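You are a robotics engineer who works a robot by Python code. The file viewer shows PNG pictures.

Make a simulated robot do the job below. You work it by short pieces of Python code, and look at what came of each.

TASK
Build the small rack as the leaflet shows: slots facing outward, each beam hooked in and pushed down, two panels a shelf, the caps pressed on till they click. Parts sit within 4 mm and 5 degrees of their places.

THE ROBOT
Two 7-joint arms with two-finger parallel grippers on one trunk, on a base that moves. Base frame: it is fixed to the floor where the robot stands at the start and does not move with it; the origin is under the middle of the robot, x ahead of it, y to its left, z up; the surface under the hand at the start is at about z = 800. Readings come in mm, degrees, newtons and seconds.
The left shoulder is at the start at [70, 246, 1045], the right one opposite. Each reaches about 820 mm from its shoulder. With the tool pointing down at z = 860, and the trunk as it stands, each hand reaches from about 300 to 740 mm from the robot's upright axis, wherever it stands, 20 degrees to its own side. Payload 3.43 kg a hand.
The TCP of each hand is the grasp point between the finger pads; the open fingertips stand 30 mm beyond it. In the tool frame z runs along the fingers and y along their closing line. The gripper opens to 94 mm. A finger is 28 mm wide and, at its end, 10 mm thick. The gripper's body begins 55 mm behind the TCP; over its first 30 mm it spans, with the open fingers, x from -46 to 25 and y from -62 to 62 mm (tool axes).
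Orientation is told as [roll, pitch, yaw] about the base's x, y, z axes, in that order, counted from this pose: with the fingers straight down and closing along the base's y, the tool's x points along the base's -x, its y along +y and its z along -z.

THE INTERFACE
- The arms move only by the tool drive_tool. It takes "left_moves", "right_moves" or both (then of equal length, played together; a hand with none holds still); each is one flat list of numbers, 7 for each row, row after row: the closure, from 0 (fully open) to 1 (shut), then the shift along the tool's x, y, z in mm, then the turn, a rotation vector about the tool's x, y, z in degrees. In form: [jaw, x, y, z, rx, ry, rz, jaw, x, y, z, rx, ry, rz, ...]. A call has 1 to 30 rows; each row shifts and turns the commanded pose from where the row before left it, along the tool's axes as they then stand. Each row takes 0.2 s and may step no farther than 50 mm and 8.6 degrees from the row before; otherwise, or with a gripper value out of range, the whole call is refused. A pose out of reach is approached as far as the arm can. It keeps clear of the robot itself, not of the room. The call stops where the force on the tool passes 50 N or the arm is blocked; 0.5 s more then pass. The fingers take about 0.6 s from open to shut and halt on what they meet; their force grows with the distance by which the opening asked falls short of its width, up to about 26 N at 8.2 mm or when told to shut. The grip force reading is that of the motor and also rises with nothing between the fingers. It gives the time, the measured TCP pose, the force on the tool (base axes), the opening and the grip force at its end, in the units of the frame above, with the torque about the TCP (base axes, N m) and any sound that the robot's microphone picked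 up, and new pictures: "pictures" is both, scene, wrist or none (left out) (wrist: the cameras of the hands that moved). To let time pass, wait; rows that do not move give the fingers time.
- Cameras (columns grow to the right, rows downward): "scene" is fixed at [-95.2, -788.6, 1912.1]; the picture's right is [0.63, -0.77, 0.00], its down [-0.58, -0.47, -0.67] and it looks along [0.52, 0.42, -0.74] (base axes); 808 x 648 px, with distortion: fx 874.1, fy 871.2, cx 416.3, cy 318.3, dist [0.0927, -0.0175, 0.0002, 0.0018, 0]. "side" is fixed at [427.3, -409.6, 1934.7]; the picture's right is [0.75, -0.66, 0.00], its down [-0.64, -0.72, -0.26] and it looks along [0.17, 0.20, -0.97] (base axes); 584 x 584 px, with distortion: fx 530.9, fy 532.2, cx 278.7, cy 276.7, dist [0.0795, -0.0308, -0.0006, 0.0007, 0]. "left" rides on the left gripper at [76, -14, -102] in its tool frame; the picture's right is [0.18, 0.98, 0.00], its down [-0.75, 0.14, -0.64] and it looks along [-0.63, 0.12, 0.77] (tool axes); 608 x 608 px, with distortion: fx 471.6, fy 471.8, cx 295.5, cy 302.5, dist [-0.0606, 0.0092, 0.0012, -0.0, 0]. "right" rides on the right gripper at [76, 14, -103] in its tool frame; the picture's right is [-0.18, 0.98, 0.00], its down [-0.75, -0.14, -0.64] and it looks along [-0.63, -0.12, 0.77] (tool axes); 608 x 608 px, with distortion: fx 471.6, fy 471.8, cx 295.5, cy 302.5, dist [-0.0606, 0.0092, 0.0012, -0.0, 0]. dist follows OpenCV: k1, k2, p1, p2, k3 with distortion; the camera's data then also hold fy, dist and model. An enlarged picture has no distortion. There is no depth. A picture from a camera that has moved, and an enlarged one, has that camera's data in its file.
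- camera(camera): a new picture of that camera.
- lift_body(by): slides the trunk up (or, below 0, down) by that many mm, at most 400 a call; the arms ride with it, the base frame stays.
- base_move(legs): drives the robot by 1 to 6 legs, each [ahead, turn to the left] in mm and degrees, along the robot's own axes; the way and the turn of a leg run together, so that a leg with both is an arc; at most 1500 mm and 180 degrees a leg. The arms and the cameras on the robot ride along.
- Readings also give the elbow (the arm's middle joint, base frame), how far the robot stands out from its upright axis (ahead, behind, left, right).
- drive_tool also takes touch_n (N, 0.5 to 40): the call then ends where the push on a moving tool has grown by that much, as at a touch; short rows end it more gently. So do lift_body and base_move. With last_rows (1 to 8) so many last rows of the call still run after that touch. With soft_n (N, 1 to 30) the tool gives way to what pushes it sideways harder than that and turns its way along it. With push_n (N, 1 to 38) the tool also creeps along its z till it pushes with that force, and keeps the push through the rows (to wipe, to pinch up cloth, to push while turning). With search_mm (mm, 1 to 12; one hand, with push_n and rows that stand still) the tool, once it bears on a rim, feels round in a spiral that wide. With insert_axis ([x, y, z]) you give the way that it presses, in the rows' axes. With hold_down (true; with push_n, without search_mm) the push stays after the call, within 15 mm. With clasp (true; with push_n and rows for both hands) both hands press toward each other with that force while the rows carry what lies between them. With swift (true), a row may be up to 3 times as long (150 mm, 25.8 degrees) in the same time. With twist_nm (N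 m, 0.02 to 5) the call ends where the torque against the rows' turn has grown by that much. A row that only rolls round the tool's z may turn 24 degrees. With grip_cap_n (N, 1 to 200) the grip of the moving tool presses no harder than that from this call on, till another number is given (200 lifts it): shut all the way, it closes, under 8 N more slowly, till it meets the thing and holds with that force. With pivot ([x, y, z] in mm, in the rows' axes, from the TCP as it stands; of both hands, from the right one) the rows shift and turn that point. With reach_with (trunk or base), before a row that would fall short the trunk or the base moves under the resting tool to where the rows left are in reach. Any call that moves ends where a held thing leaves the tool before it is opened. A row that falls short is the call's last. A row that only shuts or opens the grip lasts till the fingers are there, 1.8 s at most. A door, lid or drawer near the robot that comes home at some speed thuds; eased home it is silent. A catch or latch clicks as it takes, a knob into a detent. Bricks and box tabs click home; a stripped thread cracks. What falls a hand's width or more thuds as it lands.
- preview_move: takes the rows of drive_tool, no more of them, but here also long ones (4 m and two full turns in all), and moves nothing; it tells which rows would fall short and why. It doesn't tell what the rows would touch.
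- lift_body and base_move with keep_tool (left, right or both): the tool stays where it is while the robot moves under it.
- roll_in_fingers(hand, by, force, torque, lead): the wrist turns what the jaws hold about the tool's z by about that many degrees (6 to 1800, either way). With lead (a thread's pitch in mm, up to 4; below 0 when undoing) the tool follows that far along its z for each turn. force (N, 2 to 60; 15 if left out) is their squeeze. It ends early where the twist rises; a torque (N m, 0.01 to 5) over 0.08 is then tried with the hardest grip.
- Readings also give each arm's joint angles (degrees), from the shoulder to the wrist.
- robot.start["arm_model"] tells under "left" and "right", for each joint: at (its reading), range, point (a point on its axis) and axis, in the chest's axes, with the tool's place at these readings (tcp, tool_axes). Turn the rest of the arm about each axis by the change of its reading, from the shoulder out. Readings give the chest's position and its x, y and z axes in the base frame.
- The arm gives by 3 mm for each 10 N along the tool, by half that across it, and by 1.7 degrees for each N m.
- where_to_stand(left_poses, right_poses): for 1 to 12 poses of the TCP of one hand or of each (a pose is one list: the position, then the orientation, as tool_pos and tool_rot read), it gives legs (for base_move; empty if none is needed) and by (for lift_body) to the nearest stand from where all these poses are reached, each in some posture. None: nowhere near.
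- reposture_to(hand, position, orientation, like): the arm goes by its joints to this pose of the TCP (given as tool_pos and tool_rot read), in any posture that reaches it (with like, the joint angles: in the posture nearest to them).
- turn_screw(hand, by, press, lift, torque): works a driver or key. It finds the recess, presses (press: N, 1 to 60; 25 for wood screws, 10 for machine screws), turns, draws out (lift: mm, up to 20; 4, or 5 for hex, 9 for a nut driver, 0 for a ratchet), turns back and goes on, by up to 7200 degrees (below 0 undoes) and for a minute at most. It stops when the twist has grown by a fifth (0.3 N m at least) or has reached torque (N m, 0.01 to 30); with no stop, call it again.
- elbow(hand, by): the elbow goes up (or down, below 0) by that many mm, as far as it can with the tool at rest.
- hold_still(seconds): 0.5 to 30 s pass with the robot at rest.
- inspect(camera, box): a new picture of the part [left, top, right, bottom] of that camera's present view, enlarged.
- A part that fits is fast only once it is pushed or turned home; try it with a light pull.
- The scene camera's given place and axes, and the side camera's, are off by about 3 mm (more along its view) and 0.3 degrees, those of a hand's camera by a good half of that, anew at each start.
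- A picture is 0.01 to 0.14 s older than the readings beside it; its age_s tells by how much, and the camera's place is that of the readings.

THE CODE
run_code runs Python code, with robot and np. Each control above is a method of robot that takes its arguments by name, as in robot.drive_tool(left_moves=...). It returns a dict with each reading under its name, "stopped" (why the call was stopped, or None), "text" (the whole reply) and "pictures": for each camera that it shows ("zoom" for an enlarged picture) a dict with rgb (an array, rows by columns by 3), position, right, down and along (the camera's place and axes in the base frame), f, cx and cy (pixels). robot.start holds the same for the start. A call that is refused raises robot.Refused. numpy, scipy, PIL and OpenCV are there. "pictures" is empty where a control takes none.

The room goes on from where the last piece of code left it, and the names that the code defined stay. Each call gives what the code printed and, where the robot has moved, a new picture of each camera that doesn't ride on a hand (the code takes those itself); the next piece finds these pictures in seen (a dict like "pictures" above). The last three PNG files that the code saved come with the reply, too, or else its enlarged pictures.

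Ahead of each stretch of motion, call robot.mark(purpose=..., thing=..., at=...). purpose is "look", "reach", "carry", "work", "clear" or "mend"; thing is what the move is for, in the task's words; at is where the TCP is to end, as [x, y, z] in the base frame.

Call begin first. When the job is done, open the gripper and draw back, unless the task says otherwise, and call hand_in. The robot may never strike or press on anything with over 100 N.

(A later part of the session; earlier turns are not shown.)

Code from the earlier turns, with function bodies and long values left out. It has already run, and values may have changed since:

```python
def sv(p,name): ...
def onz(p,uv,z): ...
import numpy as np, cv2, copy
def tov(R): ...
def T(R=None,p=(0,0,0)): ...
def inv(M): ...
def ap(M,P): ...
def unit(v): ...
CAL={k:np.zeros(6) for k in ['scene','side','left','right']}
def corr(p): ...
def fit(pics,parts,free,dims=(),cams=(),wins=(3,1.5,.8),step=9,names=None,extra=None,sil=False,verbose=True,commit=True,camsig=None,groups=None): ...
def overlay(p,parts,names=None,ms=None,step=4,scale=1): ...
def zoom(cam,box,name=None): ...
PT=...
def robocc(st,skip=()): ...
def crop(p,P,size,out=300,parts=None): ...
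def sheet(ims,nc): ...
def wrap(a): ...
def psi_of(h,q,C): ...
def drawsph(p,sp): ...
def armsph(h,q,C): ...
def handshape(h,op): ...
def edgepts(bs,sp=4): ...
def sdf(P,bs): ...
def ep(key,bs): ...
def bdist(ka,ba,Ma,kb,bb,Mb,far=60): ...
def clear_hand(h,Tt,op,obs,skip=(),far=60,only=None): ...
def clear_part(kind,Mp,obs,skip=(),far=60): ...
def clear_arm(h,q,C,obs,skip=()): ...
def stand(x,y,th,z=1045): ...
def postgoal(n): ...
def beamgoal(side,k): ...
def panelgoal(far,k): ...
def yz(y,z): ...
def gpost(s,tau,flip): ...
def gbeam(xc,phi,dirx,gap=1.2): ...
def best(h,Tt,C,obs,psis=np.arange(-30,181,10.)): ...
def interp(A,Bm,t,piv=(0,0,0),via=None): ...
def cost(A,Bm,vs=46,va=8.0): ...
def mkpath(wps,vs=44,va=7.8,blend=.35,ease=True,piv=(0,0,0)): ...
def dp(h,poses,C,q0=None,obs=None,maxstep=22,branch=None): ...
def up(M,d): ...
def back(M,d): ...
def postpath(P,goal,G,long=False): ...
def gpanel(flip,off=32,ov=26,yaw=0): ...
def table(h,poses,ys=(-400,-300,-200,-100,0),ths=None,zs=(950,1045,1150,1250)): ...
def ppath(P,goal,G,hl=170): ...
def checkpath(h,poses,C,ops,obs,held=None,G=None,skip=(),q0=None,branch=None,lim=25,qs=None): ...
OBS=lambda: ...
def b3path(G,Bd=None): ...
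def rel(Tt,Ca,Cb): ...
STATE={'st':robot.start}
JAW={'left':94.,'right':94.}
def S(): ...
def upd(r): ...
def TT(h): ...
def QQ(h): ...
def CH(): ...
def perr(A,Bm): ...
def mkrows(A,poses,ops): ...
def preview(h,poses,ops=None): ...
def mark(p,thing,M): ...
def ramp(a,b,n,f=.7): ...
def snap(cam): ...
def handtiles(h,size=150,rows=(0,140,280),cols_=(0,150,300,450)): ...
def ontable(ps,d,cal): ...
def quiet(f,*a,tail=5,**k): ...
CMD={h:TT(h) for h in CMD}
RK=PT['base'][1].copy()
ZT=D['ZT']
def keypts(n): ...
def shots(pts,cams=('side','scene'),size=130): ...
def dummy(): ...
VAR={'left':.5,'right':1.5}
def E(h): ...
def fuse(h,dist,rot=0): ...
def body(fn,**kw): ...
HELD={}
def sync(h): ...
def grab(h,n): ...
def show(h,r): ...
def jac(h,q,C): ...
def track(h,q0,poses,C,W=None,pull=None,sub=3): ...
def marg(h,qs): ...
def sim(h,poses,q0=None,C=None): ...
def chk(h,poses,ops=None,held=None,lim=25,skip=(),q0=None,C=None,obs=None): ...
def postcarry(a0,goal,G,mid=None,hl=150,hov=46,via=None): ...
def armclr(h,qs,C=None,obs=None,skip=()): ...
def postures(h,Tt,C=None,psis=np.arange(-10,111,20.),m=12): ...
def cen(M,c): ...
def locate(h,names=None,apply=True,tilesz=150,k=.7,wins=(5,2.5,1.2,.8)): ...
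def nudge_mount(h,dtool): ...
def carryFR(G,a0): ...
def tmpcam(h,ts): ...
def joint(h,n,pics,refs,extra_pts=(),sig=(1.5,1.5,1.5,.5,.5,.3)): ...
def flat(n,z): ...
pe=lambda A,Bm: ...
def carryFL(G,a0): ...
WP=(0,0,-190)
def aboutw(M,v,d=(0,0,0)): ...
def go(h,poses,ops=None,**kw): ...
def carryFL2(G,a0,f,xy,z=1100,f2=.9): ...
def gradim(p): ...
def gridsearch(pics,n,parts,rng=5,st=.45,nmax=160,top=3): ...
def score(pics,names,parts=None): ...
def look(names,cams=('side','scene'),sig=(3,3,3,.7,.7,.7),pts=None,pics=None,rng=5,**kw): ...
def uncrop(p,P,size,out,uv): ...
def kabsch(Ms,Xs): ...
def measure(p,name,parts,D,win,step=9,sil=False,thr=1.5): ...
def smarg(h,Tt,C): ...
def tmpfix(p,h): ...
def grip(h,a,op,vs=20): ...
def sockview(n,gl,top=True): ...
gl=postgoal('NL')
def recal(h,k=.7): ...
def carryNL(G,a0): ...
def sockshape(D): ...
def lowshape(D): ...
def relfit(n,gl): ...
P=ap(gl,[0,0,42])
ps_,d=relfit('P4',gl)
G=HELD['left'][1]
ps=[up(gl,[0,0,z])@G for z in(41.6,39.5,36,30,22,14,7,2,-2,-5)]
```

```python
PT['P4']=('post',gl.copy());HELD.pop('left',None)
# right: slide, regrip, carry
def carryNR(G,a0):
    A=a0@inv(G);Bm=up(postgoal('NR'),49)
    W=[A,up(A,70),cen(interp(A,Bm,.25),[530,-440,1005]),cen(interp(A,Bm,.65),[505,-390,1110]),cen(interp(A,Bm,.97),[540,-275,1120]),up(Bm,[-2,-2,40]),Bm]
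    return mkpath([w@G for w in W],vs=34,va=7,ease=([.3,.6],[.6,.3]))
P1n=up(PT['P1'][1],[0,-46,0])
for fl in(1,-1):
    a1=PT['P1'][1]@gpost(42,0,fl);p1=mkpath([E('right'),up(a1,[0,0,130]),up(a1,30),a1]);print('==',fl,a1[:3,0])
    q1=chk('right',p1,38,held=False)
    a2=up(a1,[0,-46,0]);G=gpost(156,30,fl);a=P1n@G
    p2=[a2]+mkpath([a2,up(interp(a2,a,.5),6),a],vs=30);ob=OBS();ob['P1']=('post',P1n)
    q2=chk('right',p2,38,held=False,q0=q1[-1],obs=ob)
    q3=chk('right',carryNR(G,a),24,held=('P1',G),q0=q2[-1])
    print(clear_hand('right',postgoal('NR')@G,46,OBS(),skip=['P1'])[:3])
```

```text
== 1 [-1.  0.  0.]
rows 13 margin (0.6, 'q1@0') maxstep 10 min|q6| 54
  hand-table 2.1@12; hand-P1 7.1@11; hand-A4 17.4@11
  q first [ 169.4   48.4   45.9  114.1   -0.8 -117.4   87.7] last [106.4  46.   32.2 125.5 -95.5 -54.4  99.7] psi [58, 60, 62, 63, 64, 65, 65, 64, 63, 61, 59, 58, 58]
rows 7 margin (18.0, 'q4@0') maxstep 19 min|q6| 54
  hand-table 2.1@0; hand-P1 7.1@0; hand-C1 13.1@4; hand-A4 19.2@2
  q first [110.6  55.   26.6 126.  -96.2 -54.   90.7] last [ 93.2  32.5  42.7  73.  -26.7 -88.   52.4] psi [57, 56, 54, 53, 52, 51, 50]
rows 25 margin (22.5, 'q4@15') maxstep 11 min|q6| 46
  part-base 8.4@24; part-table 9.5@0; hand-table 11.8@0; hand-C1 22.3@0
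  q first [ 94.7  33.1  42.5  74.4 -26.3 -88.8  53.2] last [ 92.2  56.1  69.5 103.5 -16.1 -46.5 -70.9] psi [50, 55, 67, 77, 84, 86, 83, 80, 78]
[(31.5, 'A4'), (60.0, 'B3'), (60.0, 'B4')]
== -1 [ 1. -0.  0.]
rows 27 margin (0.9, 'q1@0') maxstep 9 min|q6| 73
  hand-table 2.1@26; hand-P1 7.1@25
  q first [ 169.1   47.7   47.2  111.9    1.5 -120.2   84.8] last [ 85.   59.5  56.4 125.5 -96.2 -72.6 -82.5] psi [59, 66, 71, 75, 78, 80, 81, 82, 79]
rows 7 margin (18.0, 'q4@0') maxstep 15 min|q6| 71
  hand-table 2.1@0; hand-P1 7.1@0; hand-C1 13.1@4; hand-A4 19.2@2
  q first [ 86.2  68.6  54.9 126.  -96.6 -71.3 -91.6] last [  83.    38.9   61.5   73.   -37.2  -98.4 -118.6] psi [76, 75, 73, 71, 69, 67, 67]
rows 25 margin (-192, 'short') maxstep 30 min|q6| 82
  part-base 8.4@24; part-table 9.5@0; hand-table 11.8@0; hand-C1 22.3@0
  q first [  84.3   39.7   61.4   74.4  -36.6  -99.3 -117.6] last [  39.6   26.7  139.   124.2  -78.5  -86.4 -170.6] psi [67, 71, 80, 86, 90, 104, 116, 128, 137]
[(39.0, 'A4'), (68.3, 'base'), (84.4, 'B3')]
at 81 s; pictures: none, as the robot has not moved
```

```python
def rk(p=(0,0,0),R=None): return RK@T(R,p)
def beamapproach(side,k,off=11,top=24):
    sy=1 if side=='L' else -1;gl=beamgoal(side,k);ny=RK[:3,1]*sy
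    hi=up(gl,ny*top+[0,0,1160-gl[2,3]]);ins=up(gl,[0,0,11.5])
    return hi,up(ins,ny*(off+3)+[0,0,min(55,1160-ins[2,3]-20)]),up(ins,ny*off)
ob=OBS();ob['P1']=('post',postgoal('NR'))
c0=E('left');Gb=gbeam(0,57,1,gap=2.0);a=PT['B3'][1]@Gb
b1=aboutw(c0,[6,0,0],(0,8,48));print(b1[:3,3]-c0[:3,3])
pk=up(a,[-215,95,190])
p1=mkpath([c0,b1,T(interp(b1,pk,.4)[:3,:3],[505,35,1070]),pk],piv=WP)
q1=chk('left',p1,44,held=False,obs=ob)
p2=mkpath([pk,up(a,[-190,5,110]),up(a,[-40,0,45]),up(a,28),a])
q2=chk('left',p2,24,held=False,obs=ob,q0=q1[-1])
A=PT['B3'][1];hi,mid,pre=beamapproach('L',0)
W=[A,up(A,60),T(interp(A,hi,.5)[:3,:3],ap(RK,[0,45,215])),T(interp(A,hi,.92)[:3,:3],ap(RK,[0,72,345])),up(hi,8),mid,pre]
p3=mkpath([w@Gb for w in W],vs=36,va=7,blend=.3)
q3=chk('left',p3,4,held=('B3',Gb),obs=ob,q0=q2[-1])
print(clear_hand('left',beamgoal('L',0)@Gb,20,ob,skip=['B3'])[:4],clear_arm('left',sim('left',[beamgoal('L',0)@Gb],q3[-1])[0][-1],CH(),ob)[:3])
```

```text
[ 0.  18.4 31. ]
rows 20 margin (-29, 'short') maxstep 8 min|q6| 57
  hand-P4 2.1@1; hand-leaf 24.1@0
  q first [ 87.6  62.6  70.1  98.  -13.4 -57.1 -76.8] last [  98.8   43.9   58.3  143.3 -128.9 -106.3  -33.7] psi [77, 79, 81, 83, 83, 83, 82, 80, 79, 79]
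rows 10 margin (-13, 'short') maxstep 10 min|q6| 68
  hand-B3 2.0@9; arm-P4 3.7@8; hand-base 4.4@9; hand-table 9.2@9
  q first [  97.    41.5   58.2  143.3 -128.4 -109.6  -30.4] last [  79.6    9.1   53.5   77.7 -146.2  -67.9  -42.6] psi [80, 81, 81, 79, 76, 73, 70, 68, 67, 67]
rows 24 margin (17.7, 'q2@23') maxstep 7 min|q6| 69
  arm-P1 -7.6@9; hand-P4 1.1@16; arm-P4 2.4@1; part-P3 3.4@16; part-P4 3.4@16; hand-P1 6.4@10; part-A3 15.8@21; part-base 17.4@0; hand-base 21.7@0; part-table 22.2@0
  q first [  81.8   10.4   54.3   80.7 -144.4  -69.1  -43.4] last [  83.6   -5.3   34.    69.2 -111.8 -119.4  -85.3] psi [67, 65, 61, 56, 50, 45, 44, 44]
[(19.2, 'P4'), (28.0, 'base'), (38.2, 'P1'), (40.8, 'table')] [(20.4, 'P4'), (21.4, 'P1'), (24.8, 'B3')]
at 81 s; pictures: none, as the robot has not moved
```

```python
def resample(A,poses,n):
    ps=[A]+poses;out=[]
    for t in np.linspace(0,len(poses),n+1)[1:]:
        i=min(int(t),len(poses)-1);out.append(interp(ps[i],ps[i+1],t-i))
    return out
def go2(pl,ol,pr,orr,**kw):
    pl=list(pl);pr=list(pr);ol=list(ol) if np.ndim(ol) else [ol]*len(pl);orr=list(orr) if np.ndim(orr) else [orr]*len(pr);n=max(len(pl),len(pr))
    pl+= [pl[-1]]*(n-len(pl));pr+=[pr[-1]]*(n-len(pr));ol+=[ol[-1]]*(n-len(ol));orr+=[orr[-1]]*(n-len(orr))
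    A0={h:E(h) for h in CMD}
    for i in range(0,n,30):
        s=slice(i,i+30)
        r=upd(robot.drive_tool(left_moves=mkrows(CMD['left'],pl[s],ol[s]),right_moves=mkrows(CMD['right'],pr[s],orr[s]),**kw));bad=False
        for h,pp,oo in(('left',pl[s],ol[s]),('right',pr[s],orr[s])):
            e=perr(TT(h),pp[-1]);show(h,r);print('   err',np.array2string(e[0],precision=1),np.array2string(e[1],precision=2));JAW[h]=oo[-1]
            if r['stopped'] or np.linalg.norm(e[0])>8+.6*np.linalg.norm(S()[h+'_wrist_force']): CMD[h]=TT(h);VAR[h]=1.5;bad=True
            else: CMD[h]=pp[-1].copy()
        if bad:break
    if not bad:
        for h in CMD:
            d=np.linalg.norm(A0[h][:3,3]-CMD[h][:3,3])
            if d>70:fuse(h,d,np.linalg.norm(tov(A0[h][:3,:3].T@CMD[h][:3,:3])))
    for h in CMD:sync(h)
    r['bad']=bad;return r
Gb=gbeam(-20,57,1,gap=2.0);a3=PT['B3'][1]@Gb
b1=up(c0,[0,26,62]);pk=T(interp(c0,a3,.3)[:3,:3],[580,20,1190])
pl=mkpath([c0,b1,up(c0,[2,36,150]),pk],blend=[.3,.35])
q1=chk('left',pl,46,held=False,obs=ob)
p2=mkpath([pk,T(interp(pk,a3,.7)[:3,:3],[655,-125,1150]),up(a3,[-5,0,150]),up(a3,28),a3])
q2=chk('left',p2,24,held=False,obs=ob,q0=q1[-1])
a1=PT['P1'][1]@gpost(42,0,1);pr=mkpath([E('right'),up(a1,[0,0,130]),up(a1,35)])
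q=chk('right',pr,40,held=False)
```

```text
rows 10 margin (41.0, 'q4@9') maxstep 7 min|q6| 58
  hand-P4 9.2@0; arm-leaf 19.6@0; hand-A1 22.4@0; hand-leaf 23.5@0
  q first [ 84.9  62.6  72.1  97.   -9.2 -58.1 -80.1] last [115.   62.4  77.4 103.  -29.  -82.7 -58.1] psi [78, 79, 82, 84, 85, 85, 86, 86, 86, 86]
rows 18 margin (20.6, 'q5@17') maxstep 11 min|q6| 71
  hand-B3 2.0@17; hand-base 4.4@17; hand-table 9.2@17; arm-P4 15.4@15; hand-P4 19.2@2
  q first [115.2  60.7  77.4 103.3 -32.  -81.8 -58.6] last [  83.5    7.4   47.9   82.4 -143.4  -70.6  -35.8] psi [85, 82, 77, 73, 68, 65, 62, 61, 61]
rows 12 margin (0.7, 'q1@0') maxstep 10 min|q6| 58
  hand-P1 15.8@11; hand-A4 20.7@11
  q first [ 169.3   48.4   45.9  114.2   -0.9 -117.4   87.7] last [113.1  48.7  31.7 129.7 -89.8 -58.   98. ] psi [58, 60, 62, 63, 64, 65, 65, 64, 62, 61, 60, 59]
at 81 s; pictures: none, as the robot has not moved
```

```python
if preview('left',pl) and preview('right',pr):
    mark('clear','near left post',pk)
    r=go('left',[c0],[46])
    mark('reach','last post',a1)
    r=go2(pl,46,pr,ramp(94,40,len(pr)))
    Tm=locate('right',names=['P1','A4','B4','B5','C1','C2','base','B3']);sv(STATE['hand'],'a.png')
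    look(['P2','P3','P4'],sig=(.4,.4,.4,1,1,1),rng=1)
    for n,g_ in(('P2','FR'),('P3','FL'),('P4','NL')):print(n,pe(PT[n][1],postgoal(g_)))
```

```text
preview: every row is in reach
preview: every row is in reach
t 81.5 left stop: None pos [565.9 -10.7 974.1] F [-0.5  0.2 -1. ] M [ 0.02 -0.01  0.01] op 45.6 grip 0.0 q [ 83.  61.  72.  96.  -9. -56. -83.] psi 77
   err [-0.2  0.1 -0.1] [ 0.   -0.05 -0.01]
t 84.3 left stop: None pos [ 579.9   17.5 1193. ] F [ 0.2 -0.4 -0.1] M [-0.01  0.02 -0.01] op 45.6 grip 0.0 q [116.  62.  76. 103. -29. -82. -58.] psi 85
   err [-0.1 -2.5  3. ] [ 0.19 -0.28  0.35]
t 84.3 right stop: None pos [ 432.2 -389.4  878.7] F [0.1 0.5 0.8] M [ 0.01  0.02 -0.02] op 39.7 grip 0.0 q [104.  56.  43. 129. -90. -68.  98.] psi 69
   err [ 1.  -0.8 -0.7] [ 0.1  -0.    0.14]
P1:935/0.29 B4:375/0.07 B5:173/0.14 C1:60/0.10
seen-tracked [ 1.09 -1.26  1.67] [0.06 0.32 0.2 ] seen-read [ 0.65 -0.89  1.96] [0.01 0.32 0.13]
P2 moved [-0.04  0.08  0.27] [ 0.02 -0.04 -0.08] sd  [0.3  0.16 0.24 0.04 0.07 0.32]  scene:1308/0.10 side:948/0.12 alts [(76.6, 0.0), (76.6, 0.1), (76.5, 0.2), (76.5, 0.2), (74.9, 1.2), (74.8, 1.2)]
P3 moved [ 0.75  0.42 -0.52] [-0.03  0.06  0.71] sd  [0.32 0.29 0.3  0.07 0.08 0.42]  scene:825/0.14 side:576/0.15 alts [(46.0, 0.0), (45.9, 0.4), (45.2, 1.0), (45.2, 1.0), (45.2, 2.0), (44.8, 1.6)]
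P4 moved [-0.48 -0.54  0.89] [-0.11  0.08  0.41] sd  [0.18 0.24 0.27 0.06 0.05 0.31]  scene:840/0.15 side:954/0.22 alts [(52.1, 0.0), (51.5, 0.5), (51.4, 0.9), (51.4, 0.9), (50.6, 2.0), (50.3, 1.5)]
P2 [-0.14 -0.04  1.01] [-0.   -0.02  1.84]
P3 [ 0.75  0.42 -0.52] [-0.03  0.06  0.71]
P4 [-0.48 -0.54  0.89] [-0.11  0.08  0.41]
at 84 s; pictures: scene, side, a.png, z.png
```

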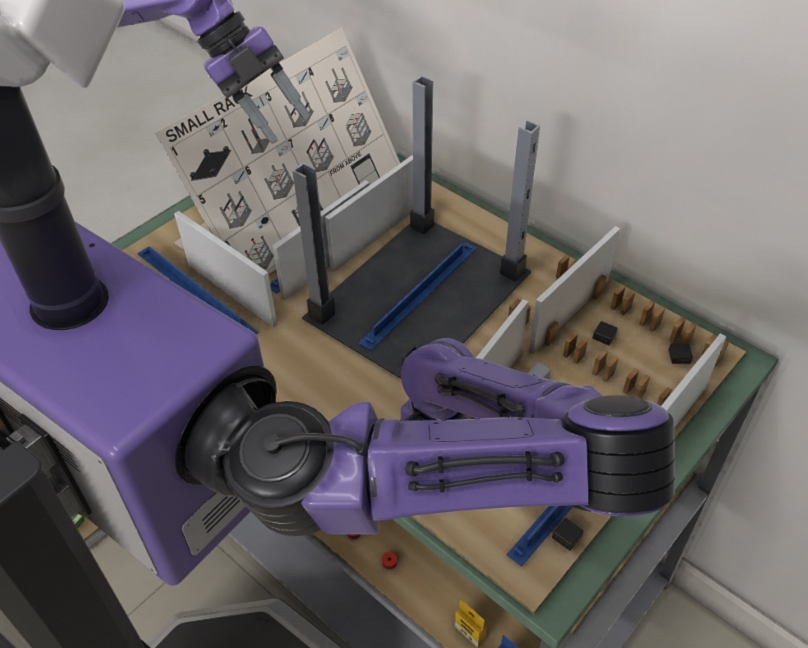

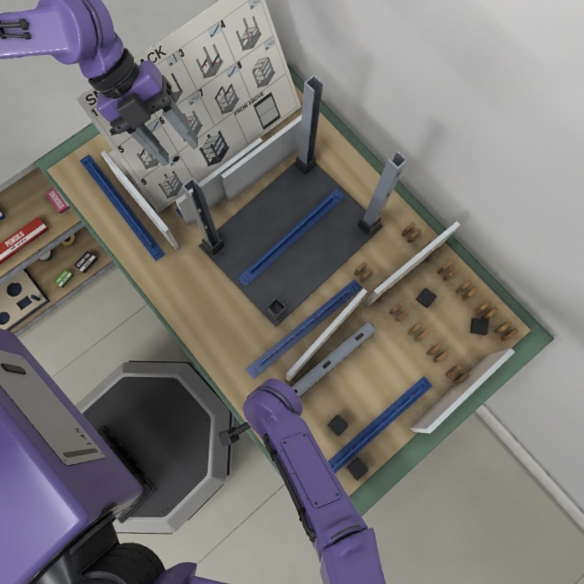

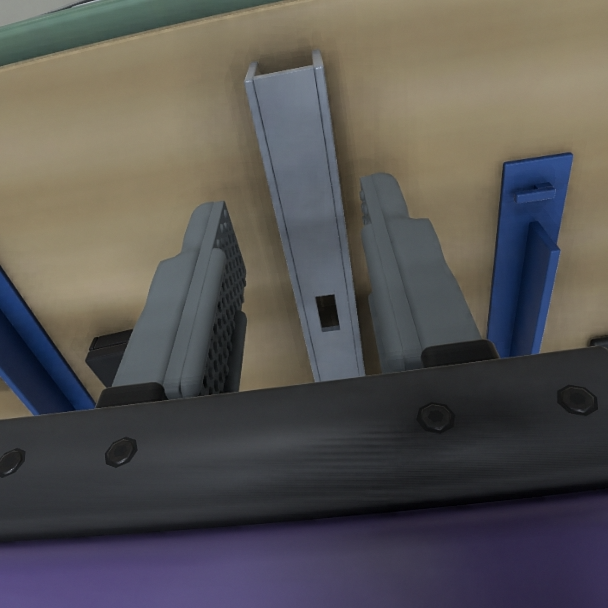

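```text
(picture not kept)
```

```python
for n,g_ in(('P2','FR'),('P3','FL'),('P4','NL')):PT[n]=('post',postgoal(g_))
a1=up(a1,.5)
r=grip('right',a1,40)
if abs(S()['right_opening']-23.5)<1.5:
    grab('right','P1');a2=up(a1,[0,-46,0.3]);mark('carry','last post, clear of the panel',a2)
    ps=mkpath([a1,a2],vs=14,ease=([.4],[.5,.2]))
    r=go('right',ps+[a2],[0]*len(ps)+[40]);HELD.pop('right')
    pics=look('P1',sig=(3,3,0,0,0,2))
    G=gpost(155,30,1);a=up(PT['P1'][1]@G,-.2);mark('reach','last post',a)
    p2=mkpath([a2,up(interp(a2,a,.5),7),a],vs=26,va=6);q2=chk('right',p2,40,held=False)
```

```text
t 86.0 right stop: None pos [ 430.9 -386.3  844.2] F [-0.2  1.2  0.1] M [ 0.02 -0.08  0.  ] op 23.6 grip 26.4 q [ 98.  52.  42. 126. -96. -63. 100.] psi 67
   err [-0.3  2.2 -0.7] [-0.1  -0.1  -0.26]
t 87.7 right stop: None pos [ 428.7 -433.6  845.1] F [ 0.5 -0.5  0.1] M [ 0.01 -0.02  0.02] op 40.5 grip 0.0 q [100.  63.  39. 126. -97. -63.  90.] psi 68
   err [-2.5  0.9 -0.1] [-0.1  -0.1  -0.26]
P1 moved [-0.8   1.18  0.  ] [0.   0.   0.03] sd  [0.12 0.24 0.06]  scene:50/0.14 side:911/0.09 alts [(49.0, 0.0), (48.9, 0.0)]
rows 7 margin (21.6, 'q4@0') maxstep 14 min|q6| 64
  hand-table 2.2@6; hand-P1 7.0@0; hand-C1 13.1@4; hand-A4 18.6@2
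  q first [100.9  60.6  39.9 122.4 -89.  -63.8  85.1] last [ 89.3  35.4  50.4  73.2 -31.6 -92.   56.6] psi [66, 64, 62, 61, 59, 58, 57]
at 88 s; pictures: scene, side, z.png
```

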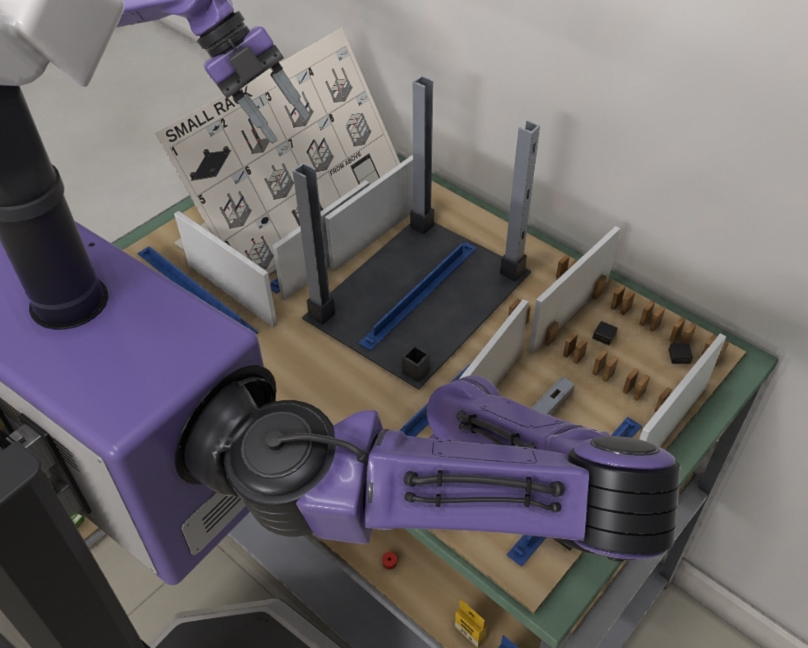

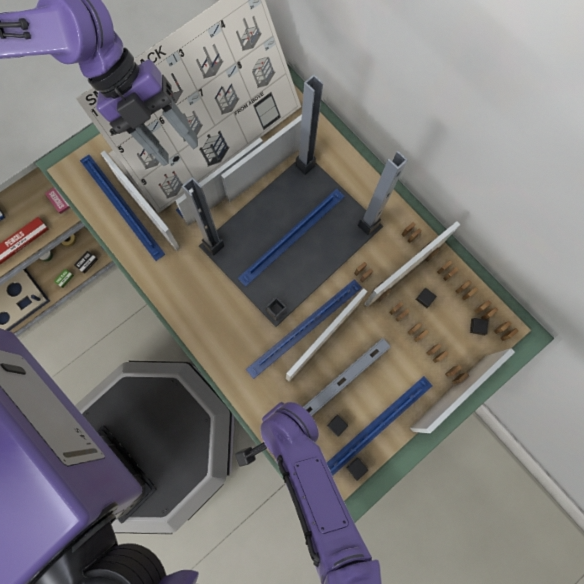

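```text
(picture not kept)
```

```python
CMD['right']=up(CMD['right'],[-.6,1.15,0]);nudge_mount('right',[0,E('right')[1,1]*1.3,0])
p2=mkpath([E('right'),up(interp(a2,a,.5),7),a],vs=26,va=6)
r=go('right',p2+[a],[40]*len(p2)+[0])
if abs(S()['right_opening']-23.5)<1.5:
    grab('right','P1');G=HELD['right'][1];gl=postgoal('NR')
    def carryNR(G,a0):
        A=a0@inv(G);Bm=up(postgoal('NR'),47)
        W=[A,up(A,70),cen(interp(A,Bm,.25),[530,-435,1005]),cen(interp(A,Bm,.65),[505,-385,1105]),cen(interp(A,Bm,.97),[540,-275,1110]),up(Bm,[-2,-2,40]),Bm]
        return mkpath([w@G for w in W],vs=33,va=6.8,ease=([.15,.3,.6],[.6,.3]))
    p3=carryNR(G,E('right'));q3=chk('right',p3,lim=35);mark('carry','post for the near right socket',gl@G)
    if preview('right',p3):
        r=go('right',p3)
        if not r['bad']: pics=look('P1',sig=(2.5,2.5,2.5,.7,.3,.15));print(pe(PT['P1'][1],gl));sockview('P1',gl)
```

```text
right [-3.7 -0.9 -0.9  0.3  0.1 -0.1]
t 90.0 right stop: None pos [ 550.  -436.8  846.7] F [0.  0.5 1.1] M [ 0.06  0.3  -0.04] op 23.7 grip 26.3 q [ 90.  36.  50.  74. -32. -91.  57.] psi 57
   err [-1.1 -0.1 -0.7] [-0.27 -0.19 -0.04]
rows 26 margin (22.2, 'q4@16') maxstep 11 min|q6| 48
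  part-table 4.9@0; part-base 6.4@25; hand-table 6.8@0; part-A4 20.0@18; hand-C1 21.7@0; hand-A4 26.2@0; part-C1 31.4@0
  q first [ 90.2  35.6  49.8  74.  -31.3 -92.   56.9] last [ 86.2  56.6  76.1 103.  -20.9 -47.8 -67.5] psi [57, 59, 69, 78, 85, 88, 86, 84, 82]
preview: every row is in reach
t 92.2 right stop: stopped in row 9 (right hand): the held thing left the tool; the commanded pose is now the measured one pos [ 537.3 -440.   996.5] F [0.2 0.4 0. ] M [ 0.01  0.03 -0.01] op 0.3 grip 17.8 q [112.  56.  53. 101. -34. -96.  53.] psi 69
   >> stopped in row 9 (right hand): the held thing left the tool; the commanded pose is now the measured one
   err [ -36.  -179.3  -30.1] [-57.76  57.5  -59.66]
at 92 s; pictures: scene, side
```

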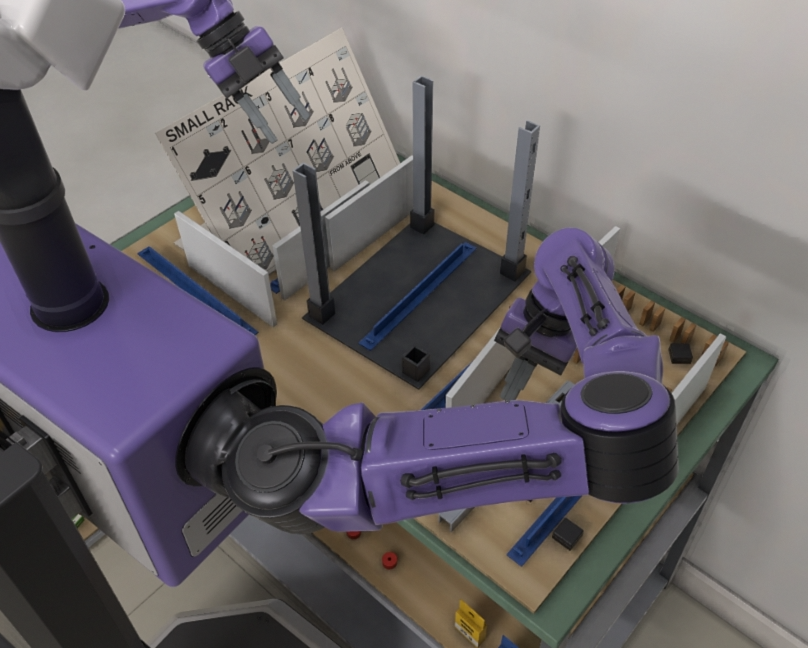

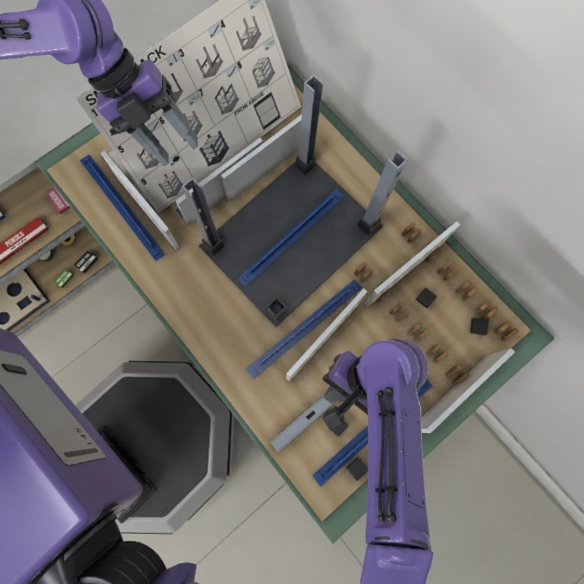

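```python
print(r['text'][:300]); print([k for k in r.keys() if not k.startswith(('left','right'))])
HELD.pop('right',None)
z1=zoom('side',[240,310,420,490],'a.png');b=snap('right');sv(b,'b.png')
```

```text
t: 92.2
left_tool_pos: [581.0, 20.0, 1190.7]
left_tool_rot: [24.4, -27.1, -122.5]
left_wrist_force: [0.1, -0.3, -0.5]
left_moment: [0.0, 0.03, 0.02]
left_opening: 45.6
left_grasp_force: 0.0
left_joint angles: [114.9, 62.3, 78.2, 102.9, -29.4, -83.1, -57.2]
left_elbow: [277.1, 309.8, 1295.4]
right_to
['stopped', 'text', 't', 'trunk travel left (down, up)', 'robot x, y, heading', 'stands out', 'chest position', 'chest axes', 'stopped in row 9 (right hand)', 'pictures', 'bad']
at 92 s; pictures: a.png, b.png
```

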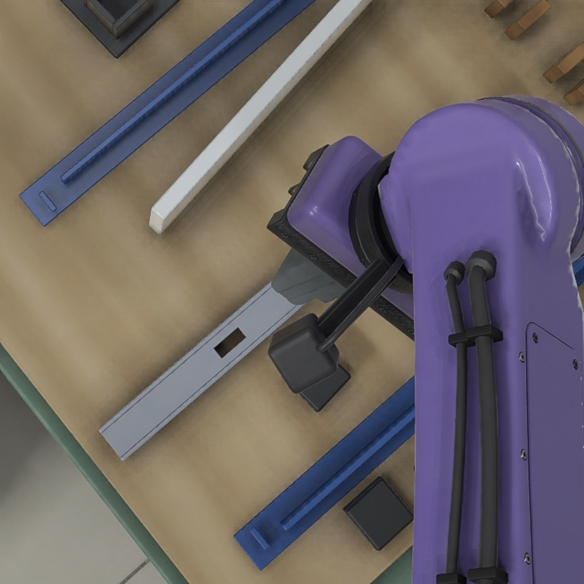

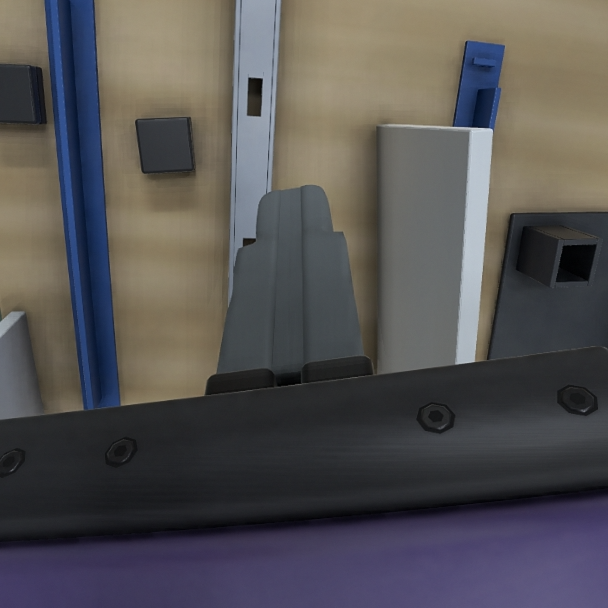

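```python
zc=corr(z1);b0_=onz(zc,(110,445),ZT+23.8);s1=onz(zc,(230,342),ZT+23.8);zd=unit(s1-b0_)
PT['P1']=('post',T(np.stack([np.cross([0,0,1],zd),[0,0,1],zd],1),b0_-[0,0,11.9]))
pics=look('P1',sig=(3,3,0,0,0,2));look(['C1','A4','B5'],pics=pics,sig=(2,2,0,0,0,1));print(PT['P1'][1][:3,3],ap(PT['P1'][1],[0,0,310]))
Tm=locate('right',names=['A4','B4','B5','C1','C2','base','A6'],apply=False)
ts=handtiles('right');mc=tmpcam('right',ts);quiet(fit,ts,PT,{'P1':[1,1,0,0,0,1]},names=['A4','B4','B5','C1','C2','base','P1'],cams=['tmp'],wins=(4,2,1,.7),camsig=[4,4,4,.4,.4,.4],tail=2);print(PT['P1'][1][:3,3],ap(PT['P1'][1],[0,0,310]))
zf=zoom('right',[200,150,380,330]);zf['occ']={}
hp={'h':((lambda D:handshape('right',0.3)[:4]),TT('right'))};sv(overlay(zf,hp,step=5),'a.png')
```

```text
P1 moved [-0.08 -0.27  0.  ] [0.   0.   0.07] sd  [0.15 0.24 0.16]  side:454/0.06 alts [(23.8, 0.0), (23.8, 0.0)]
C1 moved [-0.13 -0.18  0.  ] [ 0.    0.   -0.06] sd  [0.78 0.24 0.9 ]  side:7/0.03 alts [(7.4, 0.0), (7.4, 0.0)]
A4 moved [-0.4  -0.19  0.  ] [0.   0.   0.02] sd  [0.34 0.18 0.15]  side:129/0.04 alts [(11.8, 0.0), (11.8, 0.0)]
B5 moved [-0.02 -0.06  0.  ] [0.   0.   0.03] sd  [0.12 1.13 0.48]  scene:52/0.05 side:77/0.13 alts [(27.2, 0.0), (27.2, 0.0)]
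[ 387.6 -441.4  824. ] [ 697.4 -451.6  824. ]
A4:489/0.13 B4:160/0.12 B5:991/0.07 C1:101/0.12 C2:67/0.07 base:507/0.12 A6:75/0.17
seen-tracked [-0.91  1.01  1.9 ] [ 0.02 -0.06  0.13] seen-read [-0.91  1.01  1.9 ] [ 0.02 -0.06  0.13]
P1 [ 387.7 -441.3  824. ] moved [0.1  0.06 0.02] sd [0.21 0.27 0.14]  tmp:663/0.23
tmp [-2.57 -1.11 -2.8   0.27  0.17 -0.23]
[ 387.7 -441.3  824. ] [ 697.5 -451.4  824. ]
at 92 s; pictures: z.png, a.png
```

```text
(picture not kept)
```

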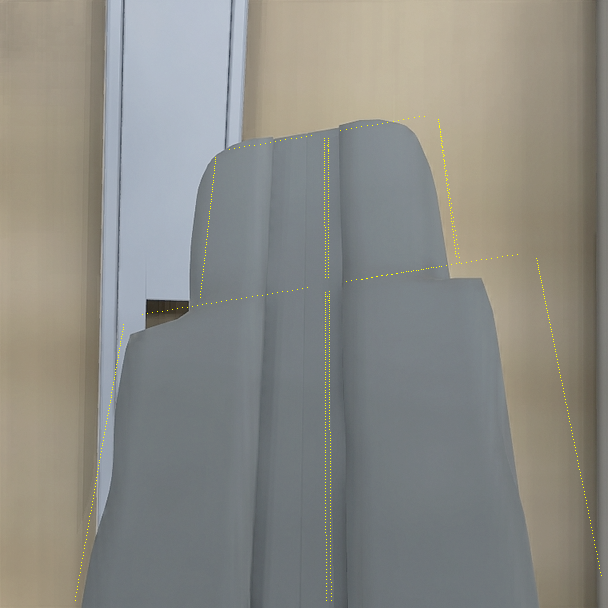

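```python
CAL['right'][0]=-1.75
Tm=locate('right',names=['A4','B4','B5','C1','C2','base','A6'],k=.6)
G=gpost(155,26,1);a=up(PT['P1'][1]@G,-.3);mark('mend','slipped post',a)
p2=mkpath([E('right'),up(a,70),up(a,25),a],vs=35,ease=([.5],[.5,.4,.3,.15]));q=chk('right',p2,36,held=False)
r=go('right',p2+[a],ramp(0,36,len(p2),.4)+[0])
grab('right','P1');G=HELD['right'][1]
r=go('right',[up(a,z) for z in(2,7,15,25,36,45,50)])
if not r['bad']:
    b=snap('right');b['occ']=robocc(S());ts=handtiles('right');ps_=dict(PT);ps_['P1']=('post',TT('right')@inv(G));fit(ts,ps_,{'P1':[2,2,2,2,2,.5]},wins=(3,1.5,.8));sv(overlay(b,ps_,['P1'],step=3),'a.png')
```

```text
A4:489/0.14 B4:160/0.11 B5:992/0.07 C1:101/0.13 C2:67/0.07 base:507/0.13 A6:75/0.17
seen-tracked [-0.85 -0.91  1.63] [ 0.03 -0.06  0.13] seen-read [-0.85 -0.91  1.63] [ 0.03 -0.06  0.13]
rows 8 margin (44.5, 'q4@0') maxstep 6 min|q6| 86
  hand-table 1.9@7; hand-C1 5.7@7; hand-P1 6.1@5
  q first [110.8  54.3  52.   99.5 -34.5 -95.4  54.6] last [ 92.2  39.4  48.8  79.4 -37.  -86.3  56.5] psi [68, 64, 61, 59, 58, 58, 58, 57]
t 94.6 right stop: None pos [ 548.7 -445.8  845.2] F [0.6 0.5 0.3] M [-0.02 -0.14  0.02] op 23.7 grip 25.7 q [ 90.  38.  49.  77. -37. -86.  56.] psi 57
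   err [-0.5  0.8 -2.1] [ 0.18 -0.11  0.08]
t 96.6 right stop: None pos [ 549.6 -444.4  894.8] F [ 0.5  0.3 -1.5] M [-0.01  0.04  0.03] op 23.7 grip 25.9 q [ 98.  42.  49.  84. -35. -91.  60.] psi 59
   err [ 0.4  2.2 -2.5] [ 0.18 -0.11 -0.02]
P1 [ 388.1 -440.7  871.1] moved [-0.11 -1.58 -0.57  0.36 -0.11  0.13] sd [0.14 0.26 1.61 0.46 0.69 0.1 ]  right:1006/0.30
at 97 s; pictures: scene, side, z.png, a.png
```

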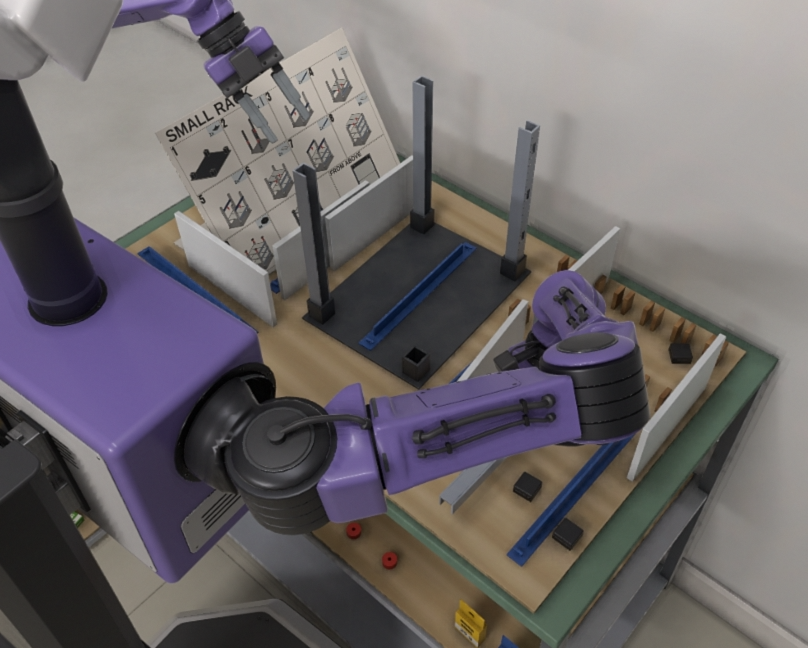

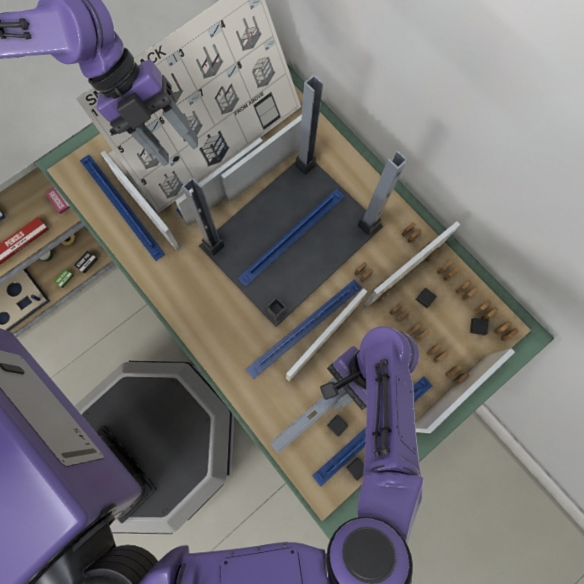

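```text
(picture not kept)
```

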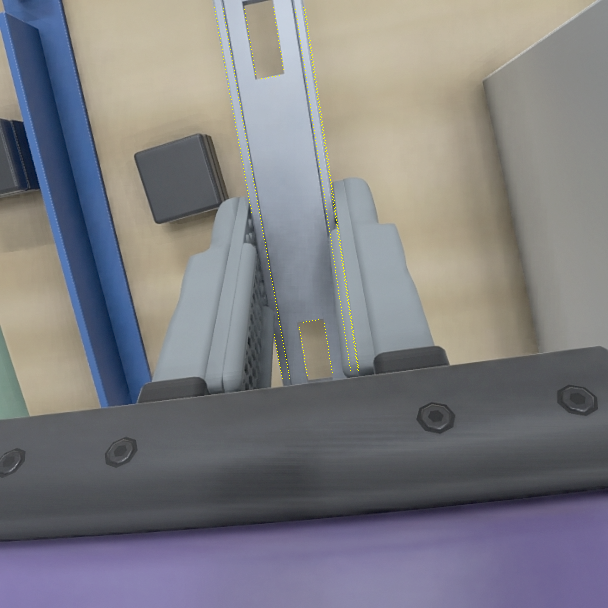

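```python
CAL['right'][0]=-3.0
def carryNR(G,a0):
    A=a0@inv(G);Bm=up(postgoal('NR'),47)
    W=[A,up(A,35),cen(interp(A,Bm,.25),[530,-435,1005]),cen(interp(A,Bm,.65),[505,-385,1110]),cen(interp(A,Bm,.97),[540,-275,1115]),up(Bm,[-2,-2,40]),Bm]
    return mkpath([w@G for w in W],vs=33,va=6.8,ease=([.3,.6],[.6,.3]))
recal('right',.5);G=HELD['right'][1]
p3=carryNR(G,E('right'));q3=chk('right',p3,lim=35);mark('carry','post for the near right socket',gl@G)
if preview('right',p3):
    r=go('right',p3)
    if not r['bad']: pics=look('P1',sig=(2.5,2.5,2.5,.7,.3,.15));print(pe(PT['P1'][1],gl));sockview('P1',gl)
```

```text
rows 24 margin (20.5, 'q4@13') maxstep 11 min|q6| 47
  part-base 6.4@23; part-A4 25.0@16
  q first [ 99.4  42.2  48.6  85.1 -33.8 -91.9  61.1] last [ 85.   56.5  75.  102.3 -13.9 -46.8 -75.5] psi [59, 67, 76, 84, 88, 87, 84, 82]
preview: every row is in reach
t 101.8 right stop: None pos [ 569.7 -259.5 1025.6] F [ 0.2  0.5 -2. ] M [-0.06 -0.01  0.  ] op 23.7 grip 25.9 q [ 84.  56.  75. 102. -15. -47. -75.] psi 81
   err [-2.3 -0.3 -0.1] [-0.48  0.08  0.27]
P1 moved [-3.62  1.07  4.09] [-0.11  0.13  0.12] sd  [0.14 0.15 0.22 0.03 0.03 0.13]  scene:1315/0.07 side:1121/0.16 alts [(89.8, 0.0), (89.8, 0.0), (89.6, 0.1), (89.6, 0.0), (89.4, 0.1), (47.8, 5.1)]
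[-4.45  0.44 50.98] [-0.3   0.17  0.24]
at 102 s; pictures: scene, side, z.png, a.png
```

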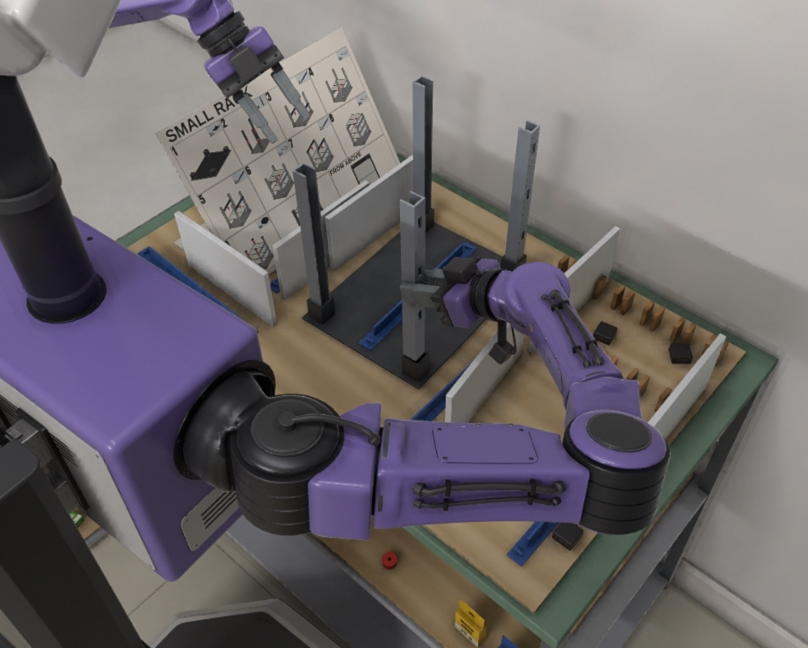

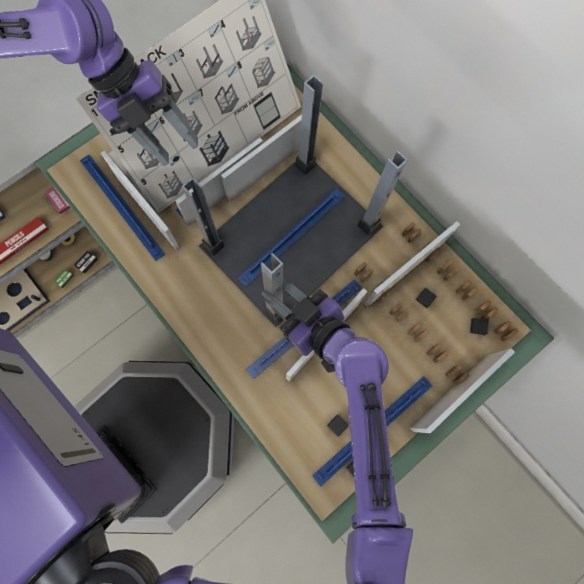

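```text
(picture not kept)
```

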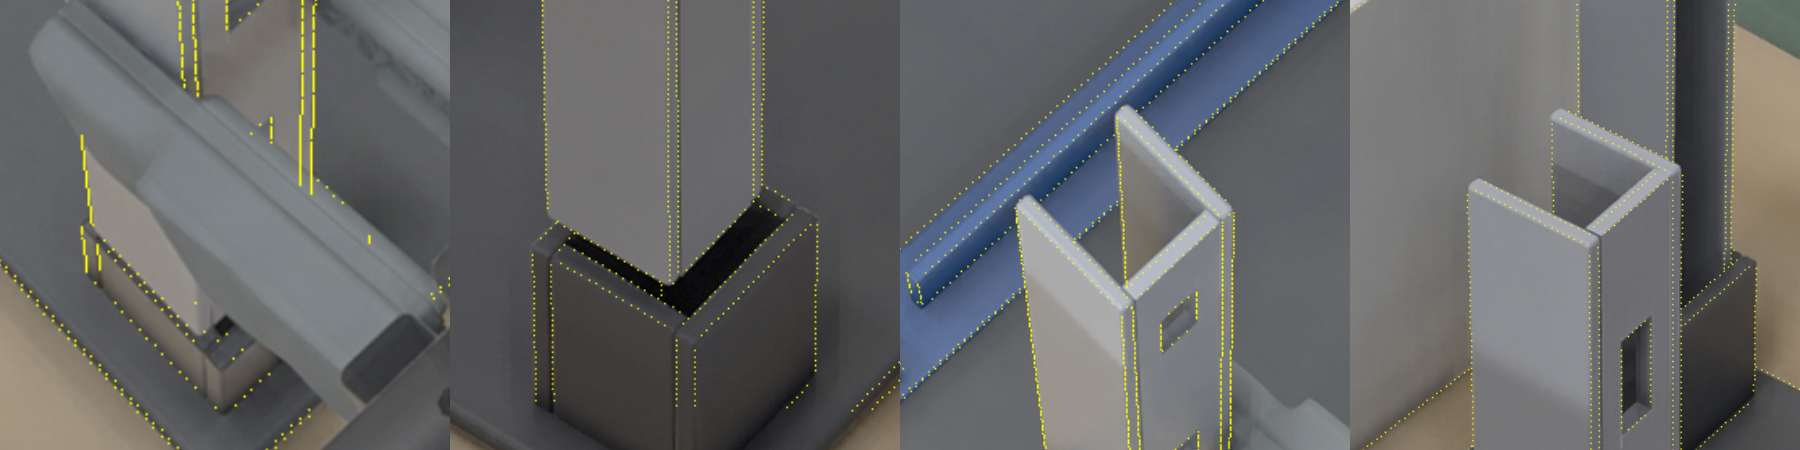

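```python
old=PT['base'][1].copy();look('base',sig=(1,1,0,0,0,.3));print(pe(PT['base'][1],old))
ps_,d=relfit('P1',gl);P=ap(gl,[0,0,42])
sv(sheet([crop(p,P,56,600,ps_) for p in STATE['sb']],2),'a.png')
```

```text
base moved [-0.07 -0.06  0.  ] [ 0.    0.   -0.02] sd  [0.05 0.05 0.02]  scene:732/0.12 side:830/0.14 alts [(101.9, 0.0), (101.9, 0.0)]
[-0.07 -0.06  0.  ] [ 0.    0.   -0.02]
socket [-0.39 -0.18  0.42] post [-4.4  0.4 50.9]
at 102 s; pictures: z.png, a.png
```

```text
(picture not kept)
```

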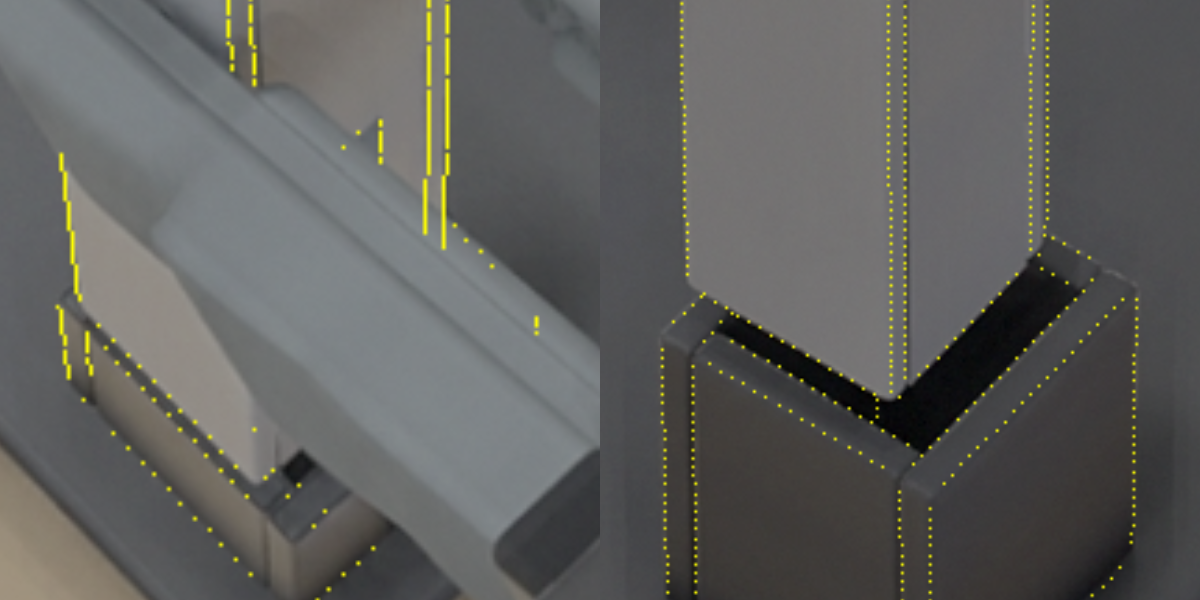

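```python
PT['P1']=('post',T(PT['P1'][1][:3,:3],gl[:3,3]+[-4.1,.5,50.7]));grab('right','P1');G=HELD['right'][1]
mark('work','post into the near right socket',gl@G)
r=go('right',[interp(PT['P1'][1],up(gl,44.5),.9)@G,up(gl,42.8)@G])
pics=look('P1',sig=(1.5,1.5,1.5,.3,.3,.15),rng=2.5);print(pe(PT['P1'][1],gl));sockview('P1',gl);ps_,d=relfit('P1',gl)
sv(sheet([crop(p,P,56,500,ps_) for p in STATE['sb']],2),'a.png')
```

```text
t 102.5 right stop: None pos [ 574.5 -260.5 1018.2] F [-0.3 -0.2 -2.1] M [-0.06  0.   -0.02] op 23.7 grip 25.7 q [ 83.  56.  76. 101. -14. -46. -77.] psi 81
   err [-0.4  0.1  0.5] [-0.27 -0.17 -0.21]
P1 moved [ 0.73 -0.52  0.97] [-0.05 -0.19  0.03] sd  [0.14 0.15 0.22 0.03 0.03 0.13]  scene:1321/0.11 side:1093/0.16 alts [(89.2, 0.0), (89.1, 0.0), (89.1, 0.1), (89.1, 0.1), (88.9, 0.1), (88.9, 0.1)]
[ 0.73 -0.52 43.77] [-0.05 -0.19  0.03]
socket [-0.43 -0.23  0.38] post [ 0.77 -0.57 43.73]
at 103 s; pictures: scene, side, z.png, a.png
```

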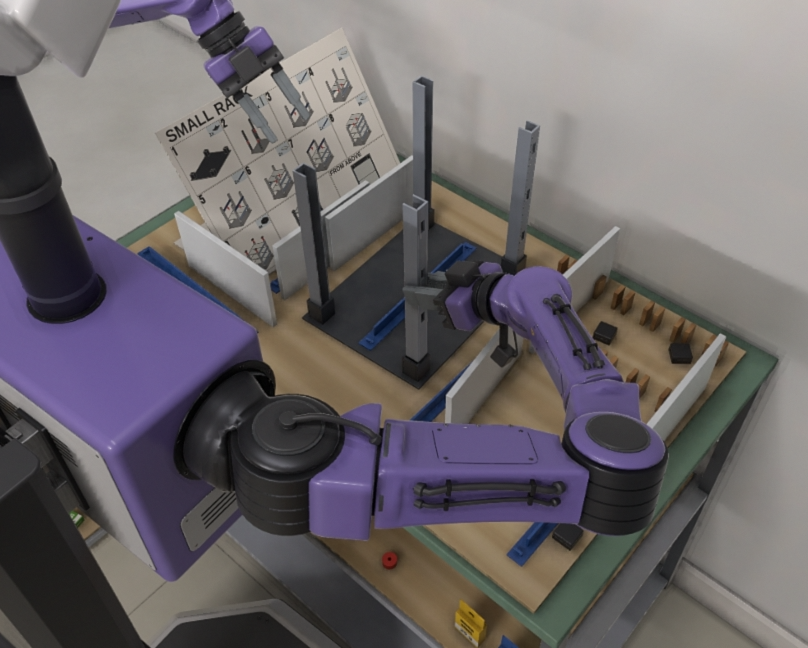

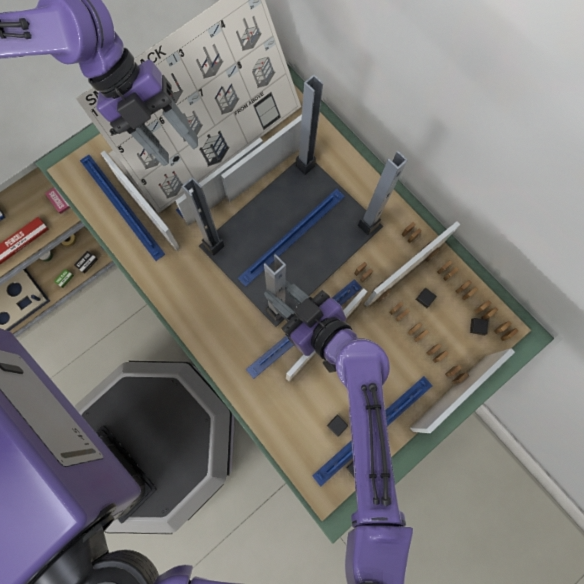

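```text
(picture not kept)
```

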